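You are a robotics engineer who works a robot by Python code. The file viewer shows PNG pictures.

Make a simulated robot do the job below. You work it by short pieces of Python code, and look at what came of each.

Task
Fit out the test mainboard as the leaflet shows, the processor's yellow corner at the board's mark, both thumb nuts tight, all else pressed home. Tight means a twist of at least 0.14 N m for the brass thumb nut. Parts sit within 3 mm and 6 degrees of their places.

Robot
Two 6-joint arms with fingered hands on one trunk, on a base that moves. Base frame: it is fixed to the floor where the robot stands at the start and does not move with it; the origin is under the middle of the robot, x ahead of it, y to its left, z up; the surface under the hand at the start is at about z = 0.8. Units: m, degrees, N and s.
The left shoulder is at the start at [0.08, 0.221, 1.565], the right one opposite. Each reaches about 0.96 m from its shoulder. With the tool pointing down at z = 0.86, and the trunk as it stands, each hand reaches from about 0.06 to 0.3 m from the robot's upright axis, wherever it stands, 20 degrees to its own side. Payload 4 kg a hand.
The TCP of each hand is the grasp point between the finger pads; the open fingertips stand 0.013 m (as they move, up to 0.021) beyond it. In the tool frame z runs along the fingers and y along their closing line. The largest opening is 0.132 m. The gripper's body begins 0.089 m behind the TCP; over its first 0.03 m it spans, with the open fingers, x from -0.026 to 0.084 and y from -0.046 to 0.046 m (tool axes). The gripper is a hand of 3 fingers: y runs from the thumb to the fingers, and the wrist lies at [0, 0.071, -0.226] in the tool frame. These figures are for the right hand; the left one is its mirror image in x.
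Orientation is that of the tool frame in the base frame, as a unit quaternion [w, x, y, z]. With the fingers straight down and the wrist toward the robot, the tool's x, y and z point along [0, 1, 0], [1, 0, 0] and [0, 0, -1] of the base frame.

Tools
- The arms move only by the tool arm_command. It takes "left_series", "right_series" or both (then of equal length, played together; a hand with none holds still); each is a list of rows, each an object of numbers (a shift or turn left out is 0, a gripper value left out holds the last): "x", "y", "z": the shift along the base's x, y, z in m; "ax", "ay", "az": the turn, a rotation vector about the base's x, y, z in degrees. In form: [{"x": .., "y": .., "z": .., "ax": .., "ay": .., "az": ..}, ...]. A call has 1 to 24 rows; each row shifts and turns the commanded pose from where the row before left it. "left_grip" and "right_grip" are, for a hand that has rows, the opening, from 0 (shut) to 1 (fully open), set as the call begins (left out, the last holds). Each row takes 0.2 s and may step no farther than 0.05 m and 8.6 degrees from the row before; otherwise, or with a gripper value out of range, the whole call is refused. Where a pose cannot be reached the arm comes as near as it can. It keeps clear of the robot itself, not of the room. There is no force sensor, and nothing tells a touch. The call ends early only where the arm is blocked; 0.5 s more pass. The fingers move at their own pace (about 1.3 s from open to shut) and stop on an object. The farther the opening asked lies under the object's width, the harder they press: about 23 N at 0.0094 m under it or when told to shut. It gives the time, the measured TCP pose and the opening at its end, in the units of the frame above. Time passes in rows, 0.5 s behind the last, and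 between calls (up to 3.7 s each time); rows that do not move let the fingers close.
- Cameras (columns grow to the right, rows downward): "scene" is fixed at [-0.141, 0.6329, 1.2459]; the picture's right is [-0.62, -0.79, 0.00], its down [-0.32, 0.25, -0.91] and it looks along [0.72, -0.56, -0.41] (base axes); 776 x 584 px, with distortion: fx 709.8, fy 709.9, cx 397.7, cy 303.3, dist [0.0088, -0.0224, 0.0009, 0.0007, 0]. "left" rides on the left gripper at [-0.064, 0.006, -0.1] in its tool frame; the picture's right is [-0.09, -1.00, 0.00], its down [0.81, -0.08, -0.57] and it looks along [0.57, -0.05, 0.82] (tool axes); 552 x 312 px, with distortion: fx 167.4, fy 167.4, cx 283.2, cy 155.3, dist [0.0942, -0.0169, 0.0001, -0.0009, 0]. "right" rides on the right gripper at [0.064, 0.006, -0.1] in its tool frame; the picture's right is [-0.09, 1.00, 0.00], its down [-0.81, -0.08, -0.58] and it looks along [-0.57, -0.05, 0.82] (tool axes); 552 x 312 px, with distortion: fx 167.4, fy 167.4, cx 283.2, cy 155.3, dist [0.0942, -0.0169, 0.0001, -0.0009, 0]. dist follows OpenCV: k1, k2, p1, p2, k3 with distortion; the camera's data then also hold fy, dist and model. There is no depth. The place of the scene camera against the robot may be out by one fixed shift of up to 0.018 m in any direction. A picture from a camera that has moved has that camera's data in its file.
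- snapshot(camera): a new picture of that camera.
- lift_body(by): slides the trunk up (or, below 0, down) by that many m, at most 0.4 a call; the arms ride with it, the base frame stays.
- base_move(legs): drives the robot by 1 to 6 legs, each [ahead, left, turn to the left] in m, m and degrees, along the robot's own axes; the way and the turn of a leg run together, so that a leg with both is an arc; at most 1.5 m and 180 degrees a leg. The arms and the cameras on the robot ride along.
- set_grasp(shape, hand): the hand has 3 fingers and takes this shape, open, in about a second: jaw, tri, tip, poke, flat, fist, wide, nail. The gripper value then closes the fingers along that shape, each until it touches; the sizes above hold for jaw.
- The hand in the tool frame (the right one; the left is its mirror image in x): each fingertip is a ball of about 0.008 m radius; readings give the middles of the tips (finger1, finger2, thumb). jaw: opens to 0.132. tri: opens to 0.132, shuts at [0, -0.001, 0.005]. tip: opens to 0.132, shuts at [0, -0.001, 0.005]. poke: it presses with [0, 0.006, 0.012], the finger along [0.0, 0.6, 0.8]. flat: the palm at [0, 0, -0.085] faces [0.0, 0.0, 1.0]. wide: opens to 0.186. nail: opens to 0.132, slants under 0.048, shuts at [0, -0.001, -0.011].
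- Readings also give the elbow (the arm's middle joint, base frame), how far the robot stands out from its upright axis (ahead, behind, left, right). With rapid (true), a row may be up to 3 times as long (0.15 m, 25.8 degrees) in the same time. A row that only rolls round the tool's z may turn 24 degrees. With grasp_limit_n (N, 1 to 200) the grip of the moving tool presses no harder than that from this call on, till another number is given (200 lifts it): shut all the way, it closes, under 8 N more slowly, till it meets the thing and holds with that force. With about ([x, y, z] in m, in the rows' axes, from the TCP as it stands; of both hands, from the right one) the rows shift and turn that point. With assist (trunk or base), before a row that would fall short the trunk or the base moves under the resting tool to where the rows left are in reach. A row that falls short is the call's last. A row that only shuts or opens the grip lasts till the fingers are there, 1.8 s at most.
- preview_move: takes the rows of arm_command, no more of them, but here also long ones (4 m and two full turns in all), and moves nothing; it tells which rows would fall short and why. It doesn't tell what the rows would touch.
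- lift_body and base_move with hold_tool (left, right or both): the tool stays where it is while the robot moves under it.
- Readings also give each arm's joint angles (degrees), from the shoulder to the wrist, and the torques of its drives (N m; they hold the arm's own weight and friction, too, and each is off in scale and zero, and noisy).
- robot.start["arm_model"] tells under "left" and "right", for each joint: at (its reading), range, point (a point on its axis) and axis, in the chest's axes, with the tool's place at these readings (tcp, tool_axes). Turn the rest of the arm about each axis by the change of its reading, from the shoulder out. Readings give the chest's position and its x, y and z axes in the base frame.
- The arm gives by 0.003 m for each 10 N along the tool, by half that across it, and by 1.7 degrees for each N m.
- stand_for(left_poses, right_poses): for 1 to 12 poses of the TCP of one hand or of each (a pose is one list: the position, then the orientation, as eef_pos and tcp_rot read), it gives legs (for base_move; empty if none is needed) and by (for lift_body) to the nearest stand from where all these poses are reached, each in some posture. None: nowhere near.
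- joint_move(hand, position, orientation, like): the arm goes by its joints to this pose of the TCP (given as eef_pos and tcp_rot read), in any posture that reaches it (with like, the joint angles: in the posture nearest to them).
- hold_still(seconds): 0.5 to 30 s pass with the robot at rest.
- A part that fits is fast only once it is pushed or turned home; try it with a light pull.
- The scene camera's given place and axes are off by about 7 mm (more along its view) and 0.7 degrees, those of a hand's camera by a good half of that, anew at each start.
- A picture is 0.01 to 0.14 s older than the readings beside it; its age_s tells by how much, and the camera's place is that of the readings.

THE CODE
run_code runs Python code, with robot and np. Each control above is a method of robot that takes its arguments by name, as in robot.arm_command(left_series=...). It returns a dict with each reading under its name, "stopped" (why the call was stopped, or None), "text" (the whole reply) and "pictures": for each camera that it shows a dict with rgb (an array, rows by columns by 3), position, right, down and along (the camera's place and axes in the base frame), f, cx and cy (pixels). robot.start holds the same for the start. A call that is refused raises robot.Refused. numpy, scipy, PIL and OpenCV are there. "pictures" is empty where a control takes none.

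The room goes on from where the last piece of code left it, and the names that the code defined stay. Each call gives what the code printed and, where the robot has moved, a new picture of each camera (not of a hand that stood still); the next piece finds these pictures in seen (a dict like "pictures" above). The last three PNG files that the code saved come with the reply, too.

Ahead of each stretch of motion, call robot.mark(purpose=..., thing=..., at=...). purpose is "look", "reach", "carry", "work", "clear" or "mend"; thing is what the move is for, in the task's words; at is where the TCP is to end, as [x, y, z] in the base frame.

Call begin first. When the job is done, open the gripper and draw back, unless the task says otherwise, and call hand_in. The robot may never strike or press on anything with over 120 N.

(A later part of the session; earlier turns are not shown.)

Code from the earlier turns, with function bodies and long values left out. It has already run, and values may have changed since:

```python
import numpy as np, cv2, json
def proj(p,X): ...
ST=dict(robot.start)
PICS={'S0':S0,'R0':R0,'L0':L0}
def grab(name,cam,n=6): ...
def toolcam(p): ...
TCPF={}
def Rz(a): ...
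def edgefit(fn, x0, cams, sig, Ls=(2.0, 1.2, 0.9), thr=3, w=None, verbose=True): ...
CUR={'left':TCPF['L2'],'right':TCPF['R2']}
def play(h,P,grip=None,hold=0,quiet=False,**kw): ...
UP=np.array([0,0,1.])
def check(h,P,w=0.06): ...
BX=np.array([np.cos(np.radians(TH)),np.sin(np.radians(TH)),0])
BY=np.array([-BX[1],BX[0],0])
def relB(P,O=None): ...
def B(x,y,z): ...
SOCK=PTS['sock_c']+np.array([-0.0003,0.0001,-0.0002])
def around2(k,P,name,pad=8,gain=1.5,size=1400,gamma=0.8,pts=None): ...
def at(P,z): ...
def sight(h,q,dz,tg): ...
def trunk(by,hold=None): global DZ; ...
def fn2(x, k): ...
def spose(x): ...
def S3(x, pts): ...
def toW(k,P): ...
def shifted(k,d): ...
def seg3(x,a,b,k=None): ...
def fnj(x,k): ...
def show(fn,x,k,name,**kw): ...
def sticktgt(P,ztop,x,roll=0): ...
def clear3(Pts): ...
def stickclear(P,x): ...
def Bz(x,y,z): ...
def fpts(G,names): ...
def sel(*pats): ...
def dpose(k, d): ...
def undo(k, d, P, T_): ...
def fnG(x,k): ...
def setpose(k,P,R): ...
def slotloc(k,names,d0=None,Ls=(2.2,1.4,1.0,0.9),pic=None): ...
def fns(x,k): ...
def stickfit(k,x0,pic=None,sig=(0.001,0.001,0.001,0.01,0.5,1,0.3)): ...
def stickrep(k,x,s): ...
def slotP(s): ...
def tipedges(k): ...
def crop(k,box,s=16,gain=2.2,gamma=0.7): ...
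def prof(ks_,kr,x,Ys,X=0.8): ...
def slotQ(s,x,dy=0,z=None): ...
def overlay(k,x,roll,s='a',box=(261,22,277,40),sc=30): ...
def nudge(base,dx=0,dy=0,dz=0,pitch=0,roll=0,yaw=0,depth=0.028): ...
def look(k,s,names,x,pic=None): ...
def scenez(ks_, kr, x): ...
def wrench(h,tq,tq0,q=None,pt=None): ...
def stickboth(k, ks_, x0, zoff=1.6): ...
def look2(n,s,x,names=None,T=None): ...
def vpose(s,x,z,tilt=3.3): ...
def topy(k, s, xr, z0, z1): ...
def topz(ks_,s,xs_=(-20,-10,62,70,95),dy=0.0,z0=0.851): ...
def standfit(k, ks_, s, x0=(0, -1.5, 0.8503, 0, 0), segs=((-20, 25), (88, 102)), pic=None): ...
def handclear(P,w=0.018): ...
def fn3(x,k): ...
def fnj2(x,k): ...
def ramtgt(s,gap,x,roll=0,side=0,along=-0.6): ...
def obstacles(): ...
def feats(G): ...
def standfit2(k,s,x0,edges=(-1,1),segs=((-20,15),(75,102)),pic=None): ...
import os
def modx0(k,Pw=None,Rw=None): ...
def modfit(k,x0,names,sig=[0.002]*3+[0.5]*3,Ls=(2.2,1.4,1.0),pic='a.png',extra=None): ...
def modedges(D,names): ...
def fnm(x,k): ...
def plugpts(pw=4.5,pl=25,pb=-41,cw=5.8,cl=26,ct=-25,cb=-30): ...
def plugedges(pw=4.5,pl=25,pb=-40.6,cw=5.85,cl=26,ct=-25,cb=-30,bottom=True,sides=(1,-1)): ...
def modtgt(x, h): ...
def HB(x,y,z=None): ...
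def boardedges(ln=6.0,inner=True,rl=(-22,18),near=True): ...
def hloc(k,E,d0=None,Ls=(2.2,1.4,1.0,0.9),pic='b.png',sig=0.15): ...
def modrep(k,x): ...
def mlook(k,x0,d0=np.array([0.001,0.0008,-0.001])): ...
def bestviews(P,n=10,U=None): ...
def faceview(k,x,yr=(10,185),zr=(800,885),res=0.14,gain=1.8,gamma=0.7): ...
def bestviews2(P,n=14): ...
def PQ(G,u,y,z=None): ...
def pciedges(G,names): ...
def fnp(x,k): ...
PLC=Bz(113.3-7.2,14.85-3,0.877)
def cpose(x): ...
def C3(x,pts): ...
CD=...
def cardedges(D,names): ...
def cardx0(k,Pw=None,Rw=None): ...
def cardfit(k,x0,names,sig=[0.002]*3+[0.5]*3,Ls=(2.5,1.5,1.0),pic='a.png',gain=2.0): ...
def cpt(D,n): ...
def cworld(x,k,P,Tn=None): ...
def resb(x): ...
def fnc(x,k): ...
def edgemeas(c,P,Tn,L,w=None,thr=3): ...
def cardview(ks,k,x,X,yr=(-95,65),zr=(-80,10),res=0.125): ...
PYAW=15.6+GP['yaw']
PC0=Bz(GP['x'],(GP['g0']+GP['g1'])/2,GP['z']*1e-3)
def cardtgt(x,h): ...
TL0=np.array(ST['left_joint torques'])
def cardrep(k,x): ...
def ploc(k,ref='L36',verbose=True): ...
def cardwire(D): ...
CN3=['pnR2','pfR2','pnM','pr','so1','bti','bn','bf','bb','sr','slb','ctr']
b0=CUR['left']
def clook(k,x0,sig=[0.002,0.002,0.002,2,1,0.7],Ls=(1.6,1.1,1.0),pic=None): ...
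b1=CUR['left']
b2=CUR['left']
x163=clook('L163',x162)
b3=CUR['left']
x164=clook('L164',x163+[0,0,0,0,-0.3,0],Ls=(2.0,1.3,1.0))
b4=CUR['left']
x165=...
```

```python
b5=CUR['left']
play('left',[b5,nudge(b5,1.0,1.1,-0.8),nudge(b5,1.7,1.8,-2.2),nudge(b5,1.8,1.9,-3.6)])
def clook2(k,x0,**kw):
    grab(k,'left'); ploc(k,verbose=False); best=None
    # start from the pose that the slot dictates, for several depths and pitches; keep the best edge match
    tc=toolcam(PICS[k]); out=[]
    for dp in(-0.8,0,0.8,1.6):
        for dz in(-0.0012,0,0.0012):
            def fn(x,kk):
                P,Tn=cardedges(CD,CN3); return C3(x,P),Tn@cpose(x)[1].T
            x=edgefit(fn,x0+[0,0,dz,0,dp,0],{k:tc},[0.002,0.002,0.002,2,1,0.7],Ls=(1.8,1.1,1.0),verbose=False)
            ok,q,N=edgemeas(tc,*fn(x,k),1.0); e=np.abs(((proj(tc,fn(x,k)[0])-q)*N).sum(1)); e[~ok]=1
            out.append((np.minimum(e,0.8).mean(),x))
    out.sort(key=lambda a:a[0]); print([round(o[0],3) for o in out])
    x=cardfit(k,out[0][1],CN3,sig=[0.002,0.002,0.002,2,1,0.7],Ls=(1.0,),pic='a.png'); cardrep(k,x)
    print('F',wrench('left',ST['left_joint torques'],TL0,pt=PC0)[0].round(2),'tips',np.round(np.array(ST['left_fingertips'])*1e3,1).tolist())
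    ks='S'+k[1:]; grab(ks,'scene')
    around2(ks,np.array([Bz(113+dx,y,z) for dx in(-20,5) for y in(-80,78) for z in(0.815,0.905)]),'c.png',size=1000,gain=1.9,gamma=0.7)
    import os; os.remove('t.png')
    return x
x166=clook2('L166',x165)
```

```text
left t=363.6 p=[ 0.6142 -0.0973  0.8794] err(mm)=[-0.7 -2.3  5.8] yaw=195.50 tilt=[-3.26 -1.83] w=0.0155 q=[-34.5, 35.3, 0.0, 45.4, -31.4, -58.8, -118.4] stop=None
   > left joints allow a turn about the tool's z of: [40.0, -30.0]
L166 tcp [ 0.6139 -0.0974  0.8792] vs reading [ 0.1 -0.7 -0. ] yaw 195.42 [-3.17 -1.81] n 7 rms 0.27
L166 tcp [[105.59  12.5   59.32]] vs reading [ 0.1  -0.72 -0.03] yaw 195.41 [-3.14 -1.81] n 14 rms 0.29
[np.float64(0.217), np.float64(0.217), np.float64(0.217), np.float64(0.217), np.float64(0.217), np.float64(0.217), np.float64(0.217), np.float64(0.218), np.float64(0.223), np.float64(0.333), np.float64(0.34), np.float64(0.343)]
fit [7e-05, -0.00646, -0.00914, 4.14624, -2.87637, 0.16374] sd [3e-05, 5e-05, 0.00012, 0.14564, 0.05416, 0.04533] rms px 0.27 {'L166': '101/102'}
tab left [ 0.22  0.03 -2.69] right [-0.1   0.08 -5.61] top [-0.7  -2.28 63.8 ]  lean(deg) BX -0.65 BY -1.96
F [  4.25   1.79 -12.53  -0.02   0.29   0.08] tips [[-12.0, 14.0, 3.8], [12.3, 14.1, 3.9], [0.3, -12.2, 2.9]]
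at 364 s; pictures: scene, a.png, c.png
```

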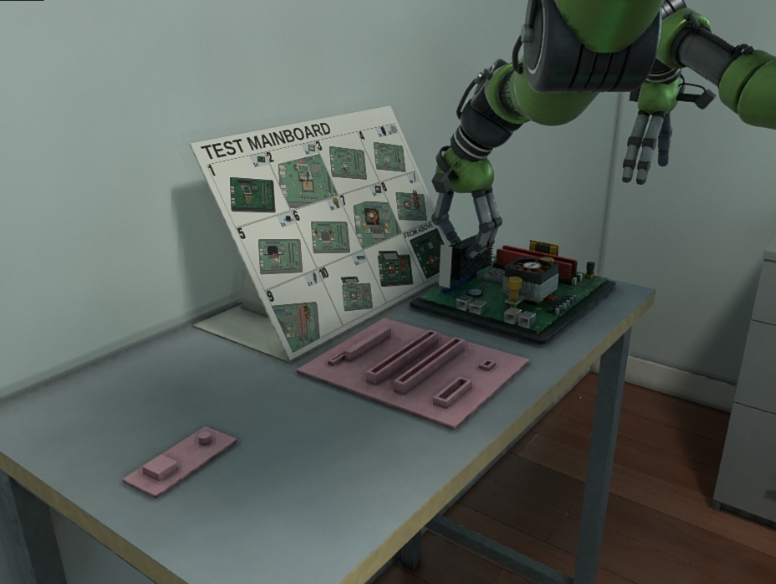

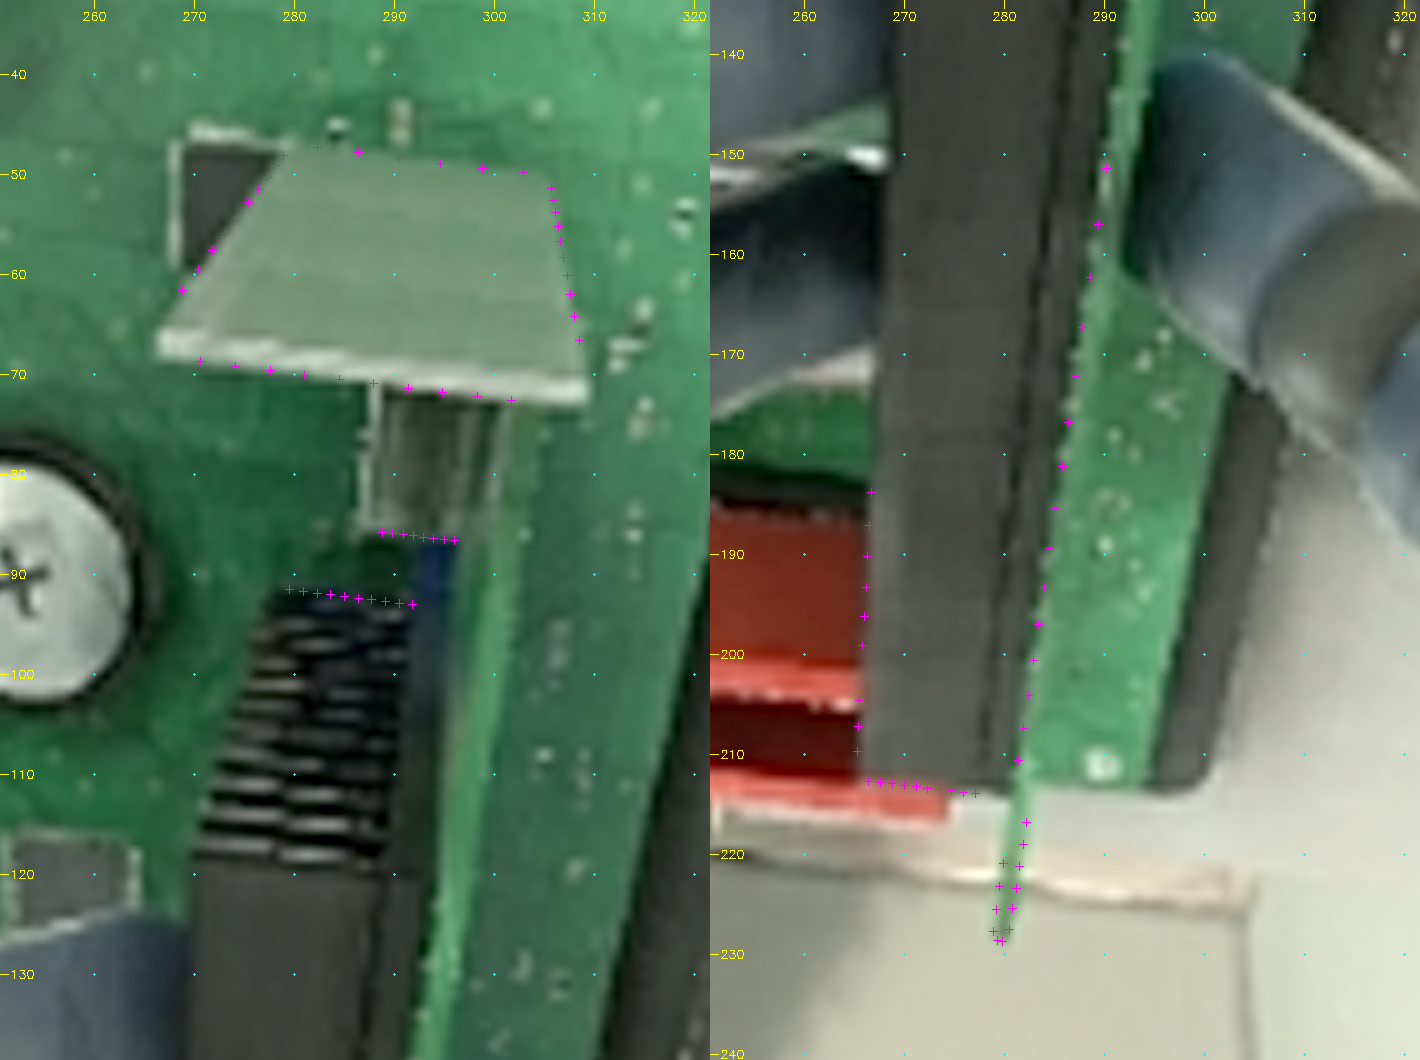

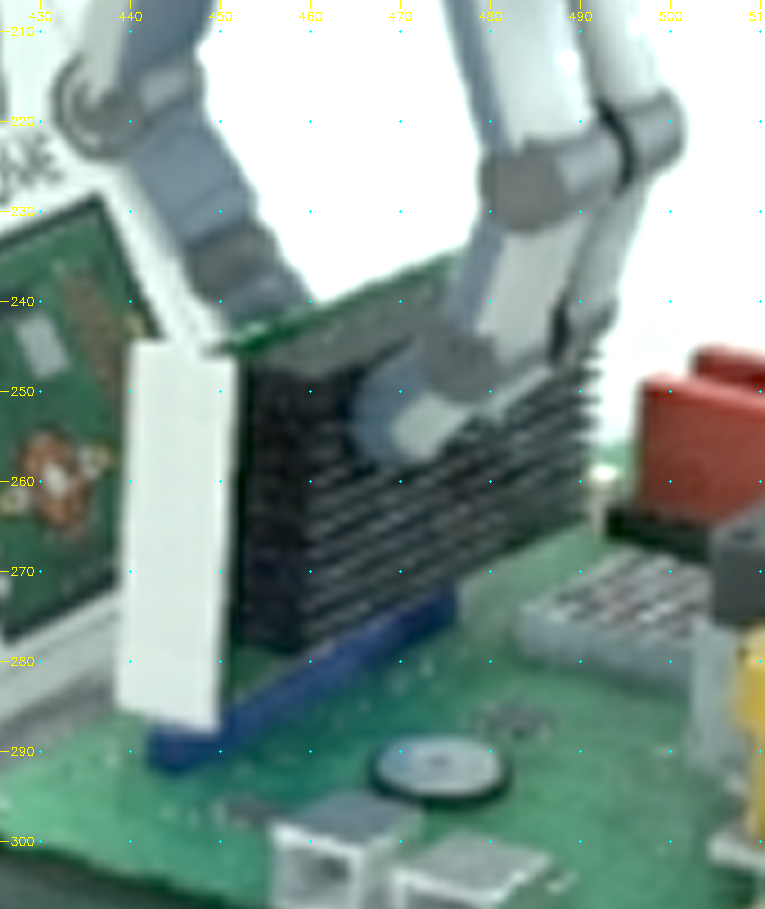

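```python
b6=CUR['left']
play('left',[b6,nudge(b6,0.1,1.5,-1.6),nudge(b6,0.1,2.8,-3.4),nudge(b6,0.1,3.2,-4.2)],grasp_limit_n=26)
x167=clook2('L167',x166)
```

```text
left t=364.5 p=[ 0.6159 -0.0961  0.8773] err(mm)=[ 1.7 -4.2  7.9] yaw=195.33 tilt=[-3.24 -1.99] w=0.0158 q=[-34.2, 35.4, 0.0, 44.9, -31.3, -58.2, -118.3] stop=None
   > left joints allow a turn about the tool's z of: [40.0, -30.0]
L167 tcp [ 0.6148 -0.0961  0.8772] vs reading [-0.7 -0.1 -0.1] yaw 195.37 [-3.11 -2.07] n 6 rms 0.42
L167 tcp [[106.81  13.53  57.36]] vs reading [-0.7  -0.07 -0.11] yaw 195.36 [-3.04 -2.15] n 13 rms 0.33
[np.float64(0.216), np.float64(0.216), np.float64(0.216), np.float64(0.216), np.float64(0.217), np.float64(0.227), np.float64(0.24), np.float64(0.241), np.float64(0.266), np.float64(0.272), np.float64(0.278), np.float64(0.32)]
fit [0.00018, -0.00671, -0.00969, 2.92983, -3.047, 0.09885] sd [3e-05, 5e-05, 0.00014, 0.14792, 0.05192, 0.04295] rms px 0.27 {'L167': '102/102'}
tab left [ 0.29  0.8  -4.26] right [-0.04  0.84 -6.89] top [ 0.79 -1.29 62.39]  lean(deg) BX 0.56 BY -1.77
F [  5.41   4.33 -16.55  -0.01   0.31   0.04] tips [[-12.0, 14.0, 3.8], [12.3, 14.1, 3.9], [0.3, -12.2, 2.9]]
at 364 s; pictures: scene, a.png, c.png
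```

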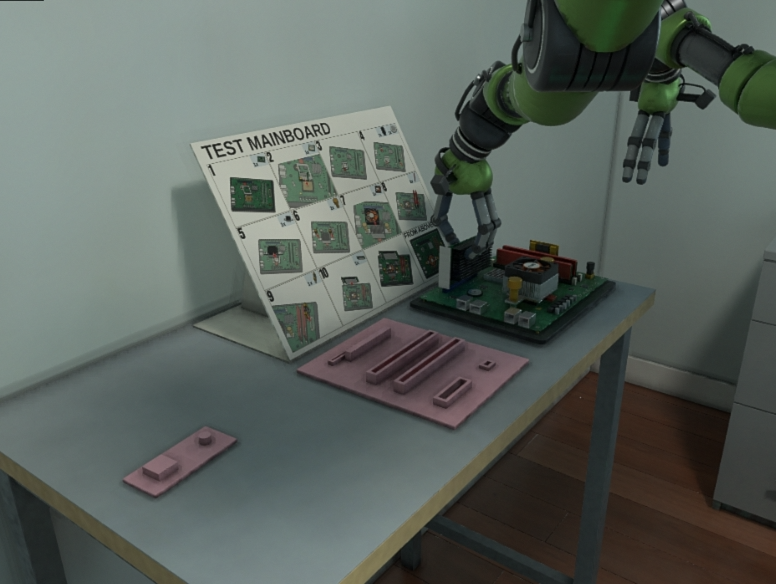

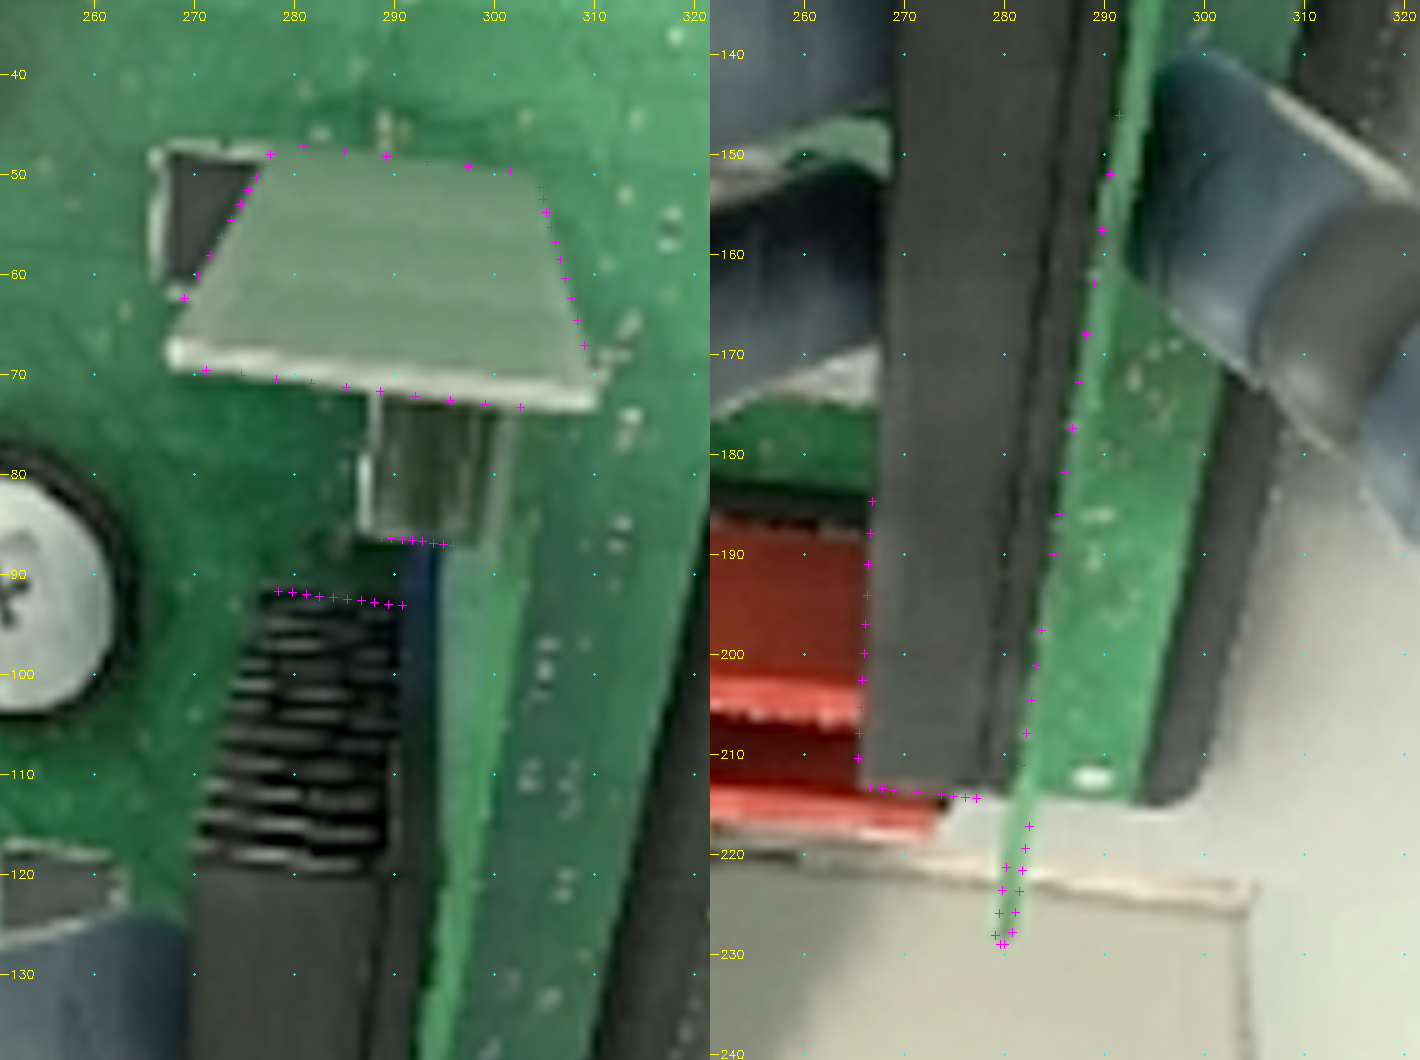

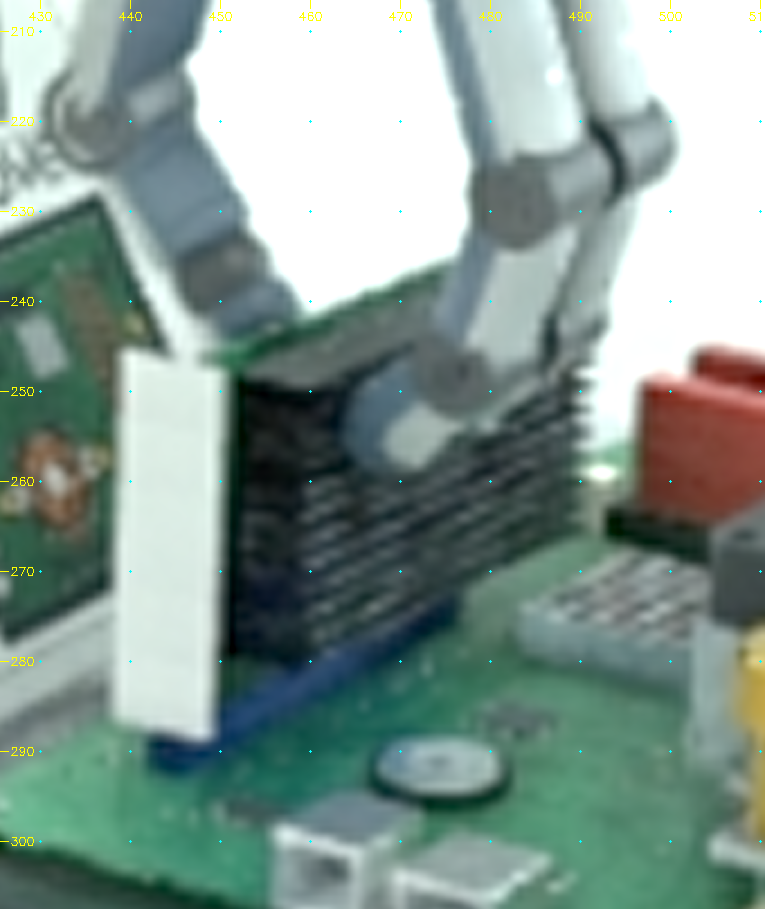

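```python
b7=CUR['left']
play('left',[b7]+[nudge(b7,-0.7*u,0.8*u,-4.5*u,roll=-1.2*u,depth=0.06) for u in(0.4,0.8,1.0)])
x168=clook2('L168',x167)
```

```text
left t=365.3 p=[ 0.6142 -0.0947  0.8762] err(mm)=[ 1.3 -4.6 11.4] yaw=195.38 tilt=[-2.75 -3.23] w=0.0162 q=[-33.8, 34.0, 0.0, 46.7, -30.5, -57.4, -118.4] stop=None
   > left joints allow a turn about the tool's z of: [40.0, -30.0]
L168 tcp [ 0.6139 -0.0942  0.875 ] vs reading [-0.4  0.1 -0.6] yaw 195.36 [-2.61 -3.43] n 9 rms 0.38
L168 tcp [[106.4   15.7   55.03]] vs reading [-0.49  0.15 -0.64] yaw 195.35 [-2.52 -3.51] n 16 rms 0.33
[np.float64(0.246), np.float64(0.247), np.float64(0.247), np.float64(0.247), np.float64(0.247), np.float64(0.247), np.float64(0.248), np.float64(0.251), np.float64(0.259), np.float64(0.261), np.float64(0.262), np.float64(0.262)]
fit [0.00013, -0.00622, -0.00952, 3.38995, -2.31314, 0.21875] sd [3e-05, 5e-05, 0.00013, 0.15735, 0.05529, 0.04296] rms px 0.32 {'L168': '102/102'}
tab left [ 0.06  0.67 -8.38] right [-0.28  0.67 -7.77] top [-0.14  1.16 59.93]  lean(deg) BX -0.02 BY 0.41
F [  6.01   4.38 -18.71  -0.03   0.31   0.02] tips [[-12.0, 14.0, 3.8], [12.3, 14.1, 3.9], [-0.5, -13.3, 1.4]]
at 365 s; pictures: scene, a.png, c.png
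```

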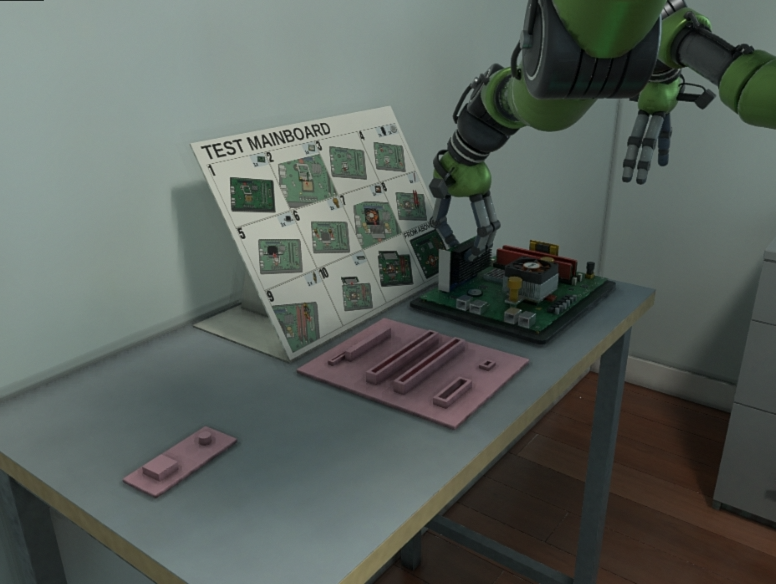

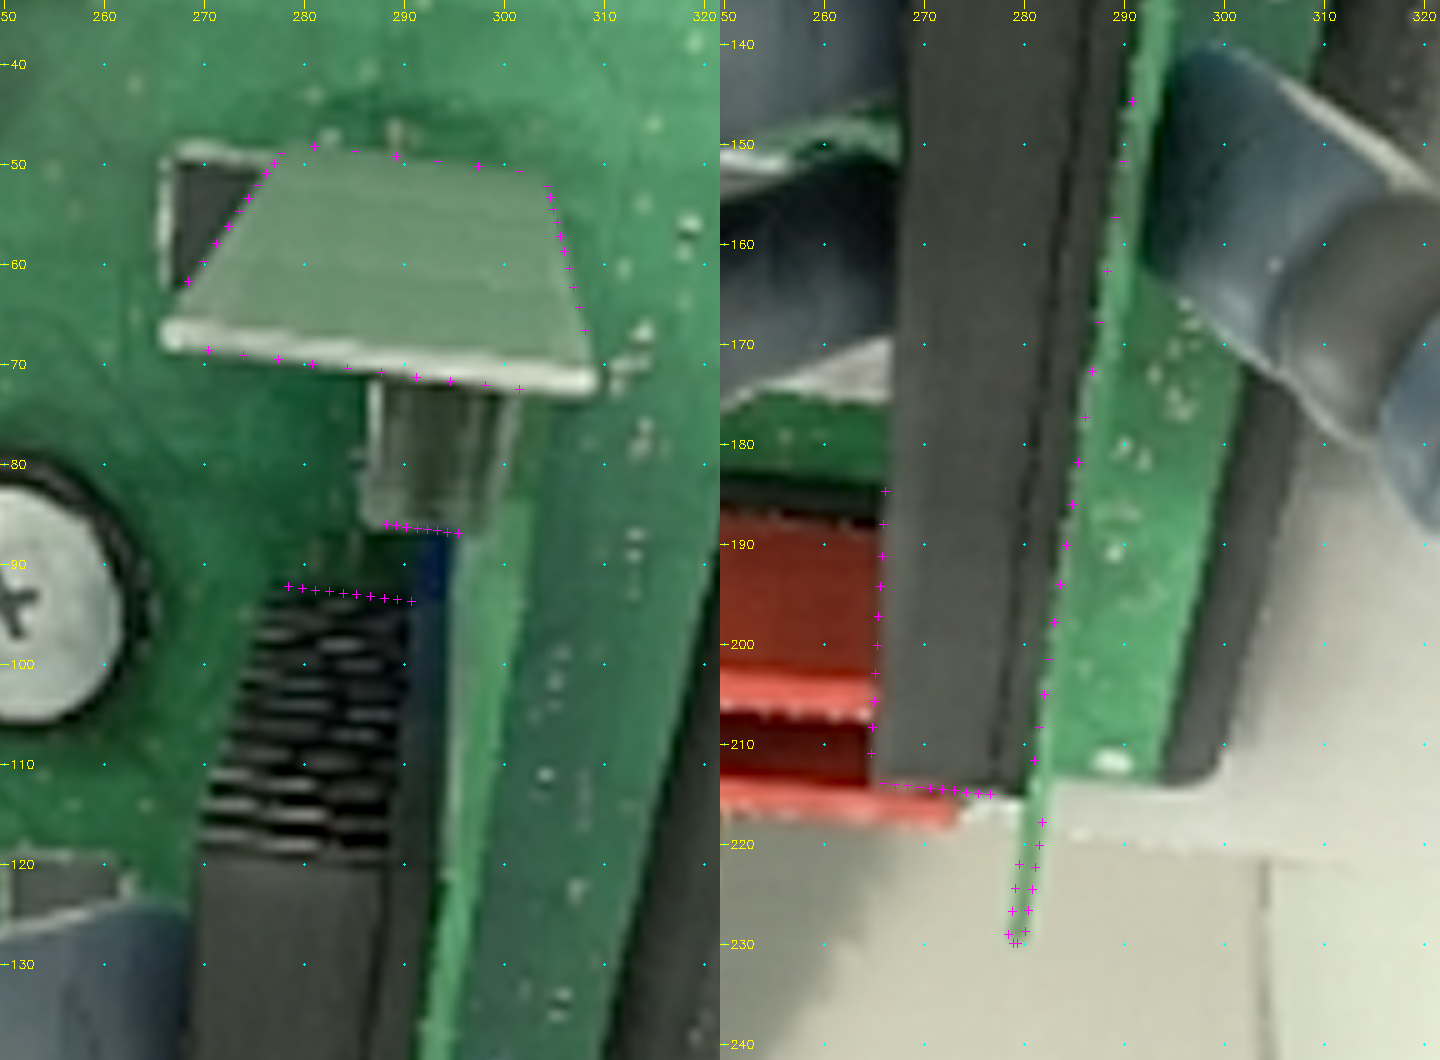

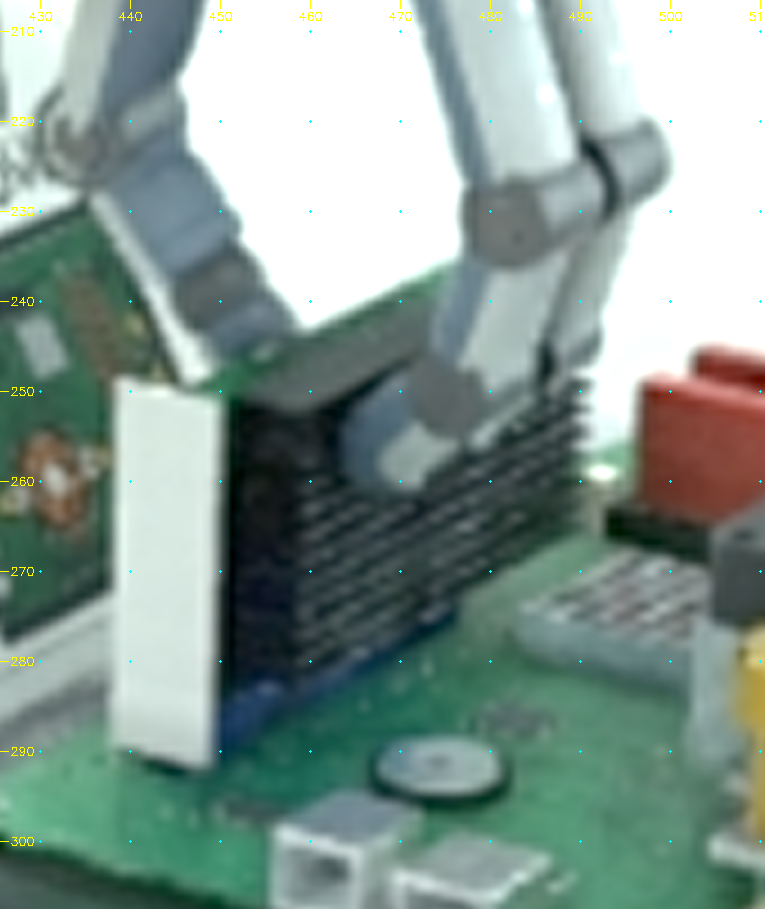

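```python
b8=CUR['left']
play('left',[b8]+[nudge(b8,-0.4*u,0.2*u,-3.6*u) for u in(0.55,1.0)],hold=1)
x169=clook2('L169',x168)
```

```text
left t=365.9 p=[ 0.6139 -0.0941  0.8744] err(mm)=[ 1.4 -4.1 13.2] yaw=195.29 tilt=[-2.55 -3.53] w=0.0166 q=[-33.8, 34.2, 0.0, 46.1, -30.5, -56.9, -118.2] stop=None
   > left joints allow a turn about the tool's z of: [40.0, -30.0]
L169 tcp [ 0.6136 -0.0945  0.8737] vs reading [-0.4 -0.4 -0.2] yaw 195.34 [-2.54 -3.47] n 9 rms 0.29
L169 tcp [[106.06  15.46  54.2 ]] vs reading [-0.44 -0.43  0.17] yaw 195.30 [-2.45 -3.5 ] n 15 rms 0.30
[np.float64(0.262), np.float64(0.262), np.float64(0.262), np.float64(0.262), np.float64(0.262), np.float64(0.263), np.float64(0.267), np.float64(0.268), np.float64(0.268), np.float64(0.269), np.float64(0.27), np.float64(0.273)]
fit [-2e-05, -0.00536, -0.01115, 4.34535, -2.3423, 0.19279] sd [4e-05, 5e-05, 0.00016, 0.16264, 0.05602, 0.04516] rms px 0.33 {'L169': '102/102'}
tab left [ 0.18  0.68 -7.51] right [-0.17  0.68 -6.93] top [-1.25  1.15 60.77]  lean(deg) BX -1.06 BY 0.40
F [  7.41   3.21 -25.5   -0.01   0.3   -0.04] tips [[-12.7, 15.1, 4.4], [12.1, 14.9, 5.2], [0.3, -11.9, 2.4]]
at 366 s; pictures: scene, a.png, c.png
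```

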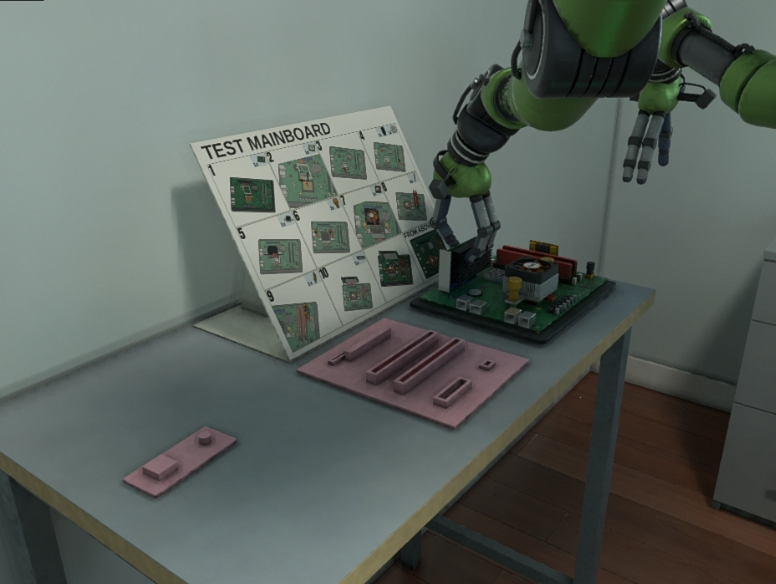

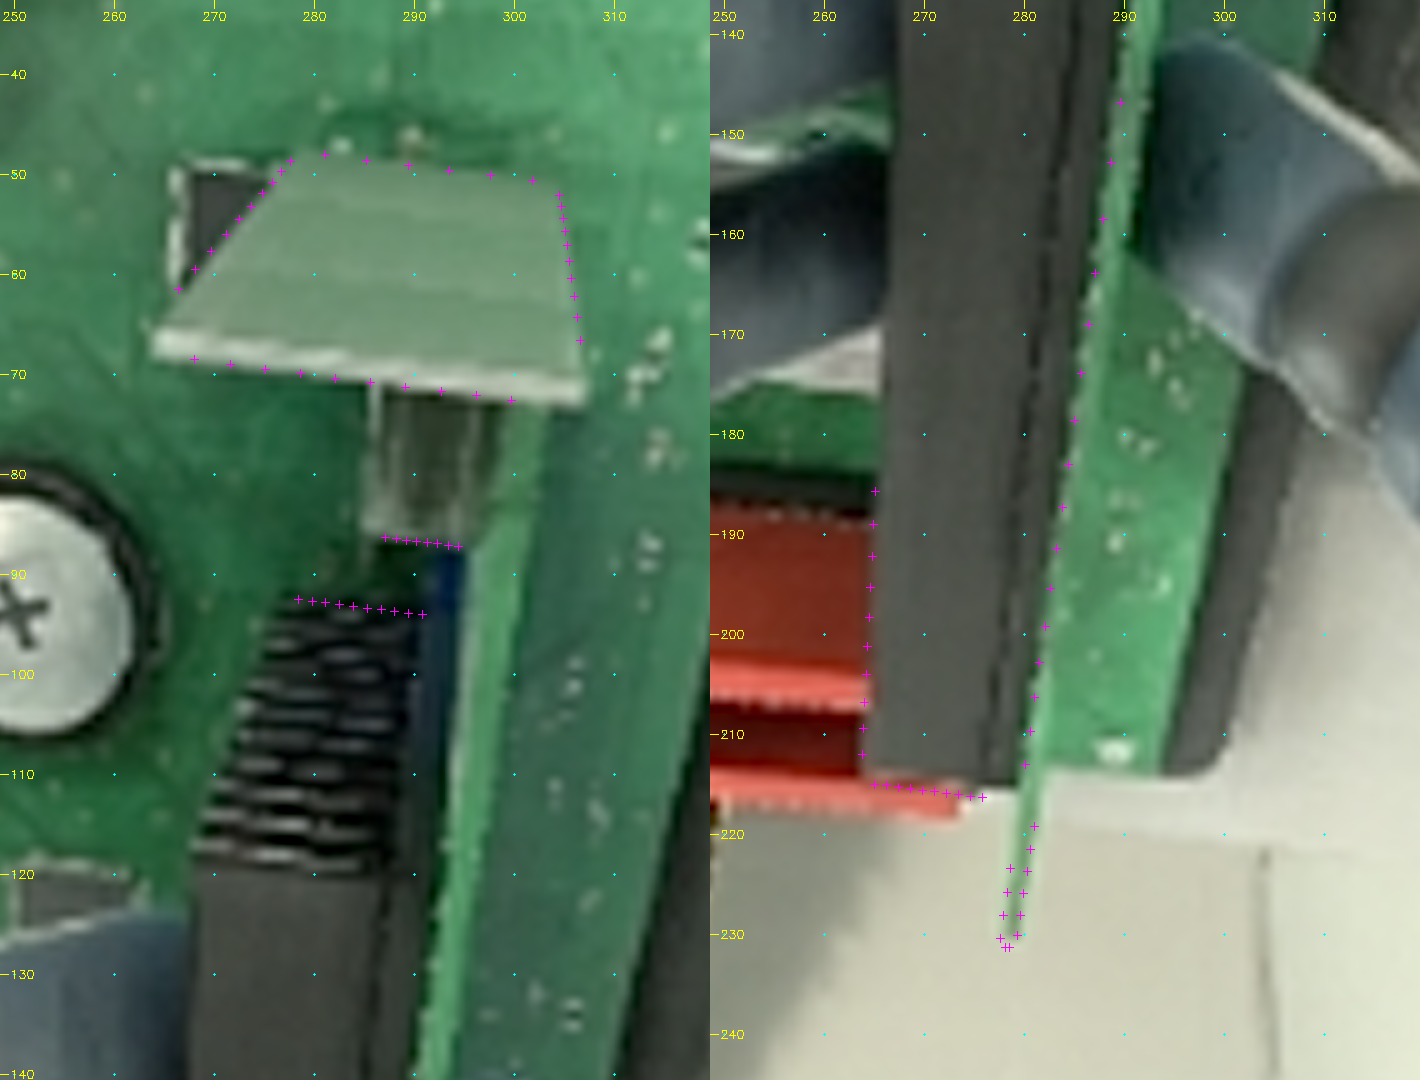

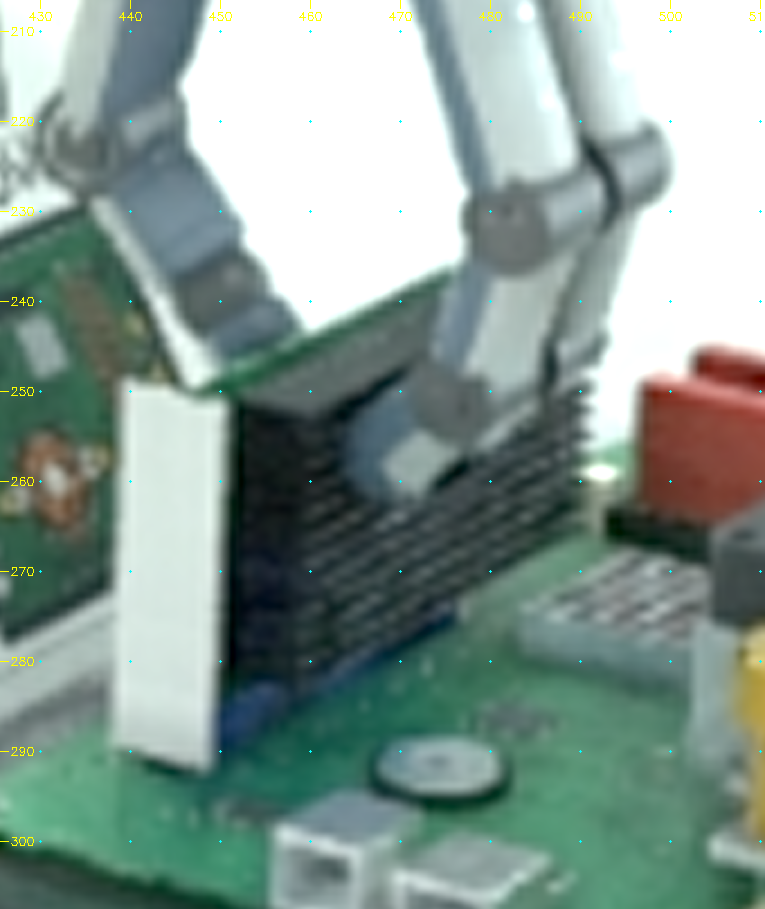

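```python
offs=np.mean([TCPF['L162'][0]-b2[0],TCPF['L160'][0]-b0[0],TCPF['L161'][0]-b1[0]],0); print(relB(SOCK+offs))
b9=CUR['left']; want=B(106.4,14.9,56.0)-offs; d=relB(want,b9[0])[0]; print(d)
play('left',[b9]+[nudge(b9,d[0]*u,d[1]*u,d[2]*u) for u in(0.35,0.7,1.0)]+[nudge(b9,d[0]+0.3,d[1]-0.6,d[2]+3.5)],grasp_limit_n=18)
x170=clook2('L170',x168+[0,0,0.0015,0,0,0])
```

```text
[[-0.51  1.05  0.02]]
[ 0.67 -6.2  14.65]
left t=367.2 p=[ 0.6144 -0.0942  0.8781] err(mm)=[-0.9  2.1 -1.3] yaw=195.39 tilt=[-3.2  -2.89] w=0.0145 q=[-34.1, 34.1, 0.0, 47.4, -30.4, -58.6, -118.9] stop=None
   > left joints allow a turn about the tool's z of: [40.0, -30.0]
L170 tcp [ 0.6141 -0.0945  0.8767] vs reading [-0.3 -0.3 -1.3] yaw 195.35 [-3.13 -2.98] n 9 rms 0.50
L170 tcp [[106.55  15.32  56.82]] vs reading [-0.37 -0.26 -1.19] yaw 195.34 [-3.03 -3.1 ] n 14 rms 0.33
[np.float64(0.241), np.float64(0.242), np.float64(0.246), np.float64(0.255), np.float64(0.259), np.float64(0.262), np.float64(0.265), np.float64(0.268), np.float64(0.27), np.float64(0.277), np.float64(0.278), np.float64(0.284)]
fit [-0.00046, -0.00679, -0.00802, 3.30594, -1.59006, 0.24137] sd [3e-05, 5e-05, 0.00015, 0.16506, 0.05842, 0.0454] rms px 0.31 {'L170': '102/102'}
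tab left [ 0.22  0.5  -8.33] right [-0.19  0.5  -7.43] top [ 0.53  1.22 60.11]  lean(deg) BX 0.44 BY 0.61
F [-0.27 -1.62  5.75  0.   -0.07  0.04] tips [[-11.6, 13.8, 4.5], [12.2, 14.5, 5.6], [-0.2, -14.1, 2.9]]
at 367 s; pictures: scene, a.png, c.png
```

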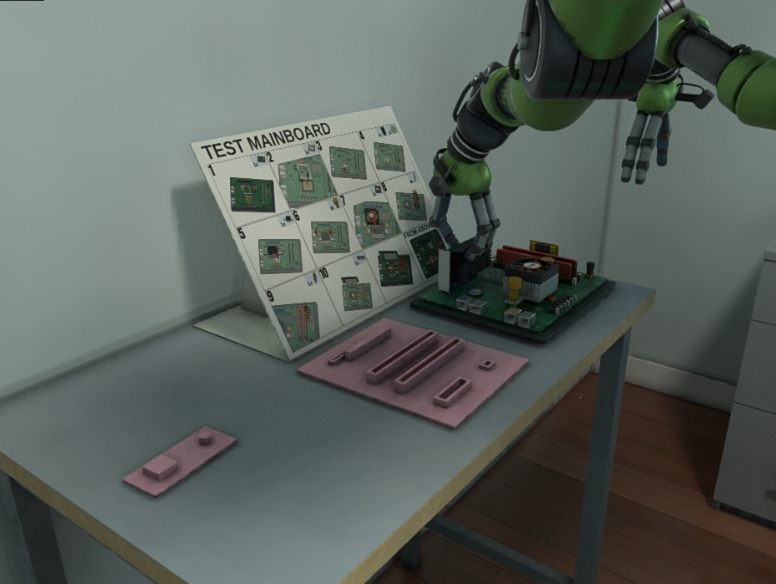

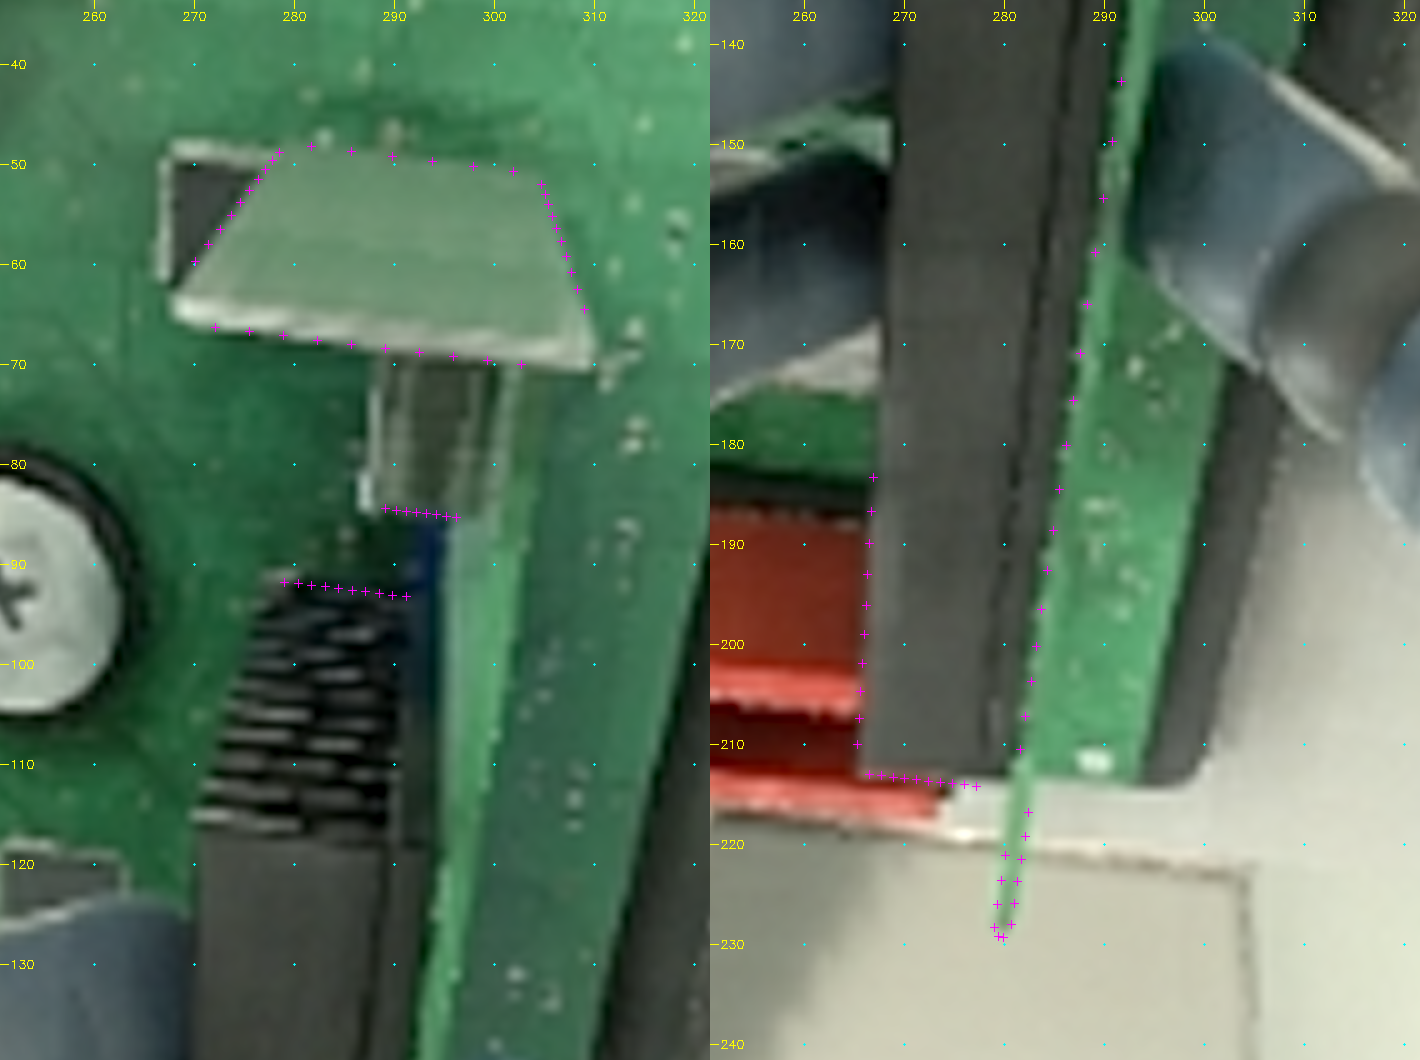

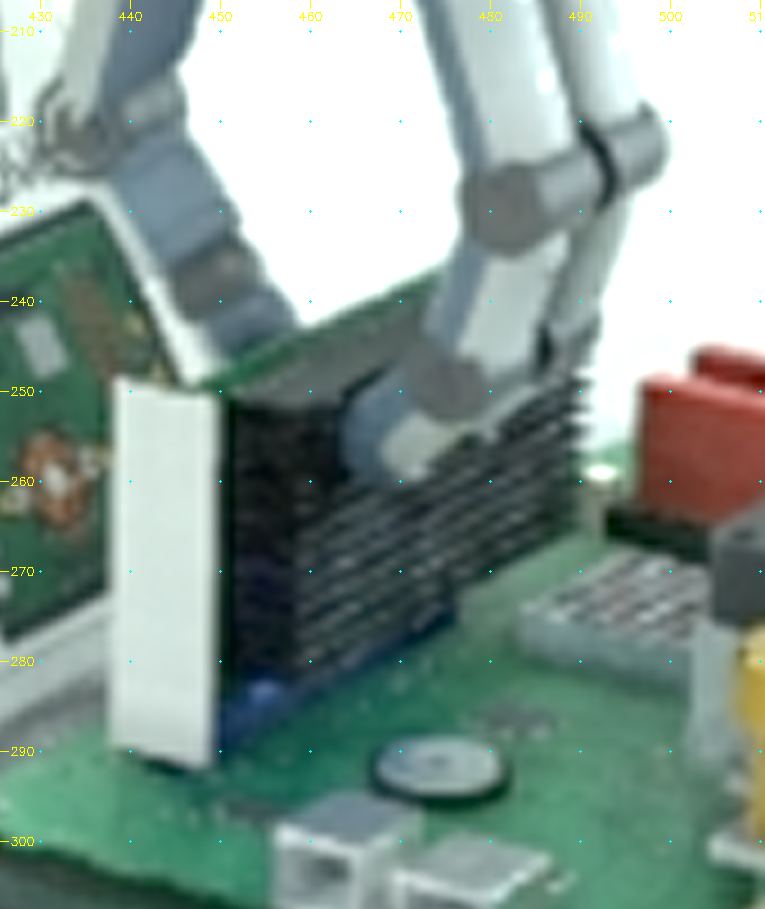

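```python
robot.mark(purpose='clear',thing='graphics card',at=[0.46,0.08,1.0])
p,R=CUR['left']
P=[(p,R),(p-0.002*UP,R),(p+0.004*UP,R),(p+0.018*UP,R),(p+0.036*UP,R),(p+0.048*UP-0.002*BX,R)]
check('left',P,0.04)
play('left',P,grip=0.038/0.132)
grab('L171','left'); grab('S171','scene'); ploc('L171',verbose=False)
x0=cardx0('L171',PC0+0.0602*UP+0.0006*BY,Rz(PYAW))
x171=cardfit('L171',x0,CN3,sig=[0.002,0.002,0.001,2,0.7,0.7],Ls=(2.0,1.3,1.0),pic='a.png'); cardrep('L171',x171); os.remove('t.png')
around2('S171',np.array([Bz(x,y,z) for x in(-70,135) for y in(-150,95) for z in(0.81,0.89)]),'c.png',size=1400,gain=1.8,gamma=0.7)
```

```text
rows 5 max [0.018 0.   ] leaf (np.float64(0.046), np.float64(0.199))
every row is in reach
left t=369.3 p=[ 0.614  -0.097   0.9276] err(mm)=[ 0.7 -0.2  0.2] yaw=195.39 tilt=[-3.02 -3.03] w=0.0384 q=[-34.3, 31.9, 0.0, 59.5, -28.1, -67.1, -124.0] stop=None
   > left joints allow a turn about the tool's z of: [40.0, -50.0]
L171 tcp [ 0.6132 -0.0966  0.9271] vs reading [-0.5  0.1 -0.4] yaw 195.42 [-2.95 -3.03] n 9 rms 0.44
L171 tcp [[105.09  13.66 107.38]] vs reading [-0.57  0.24 -0.18] yaw 195.38 [-2.89 -3.11] n 12 rms 0.32
fit [-0.0039, -0.01082, 0.04256, 3.71715, -1.94145, 0.43609] sd [4e-05, 7e-05, 0.00022, 0.24223, 0.085, 0.06395] rms px 0.29 {'L171': '102/102'}
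tab left [ 0.33  0.67 -8.36] right [-0.3   0.67 -7.91] top [-0.11  1.03 59.87]  lean(deg) BX -0.10 BY 0.30
at 369 s; pictures: scene, left, a.png, c.png
```

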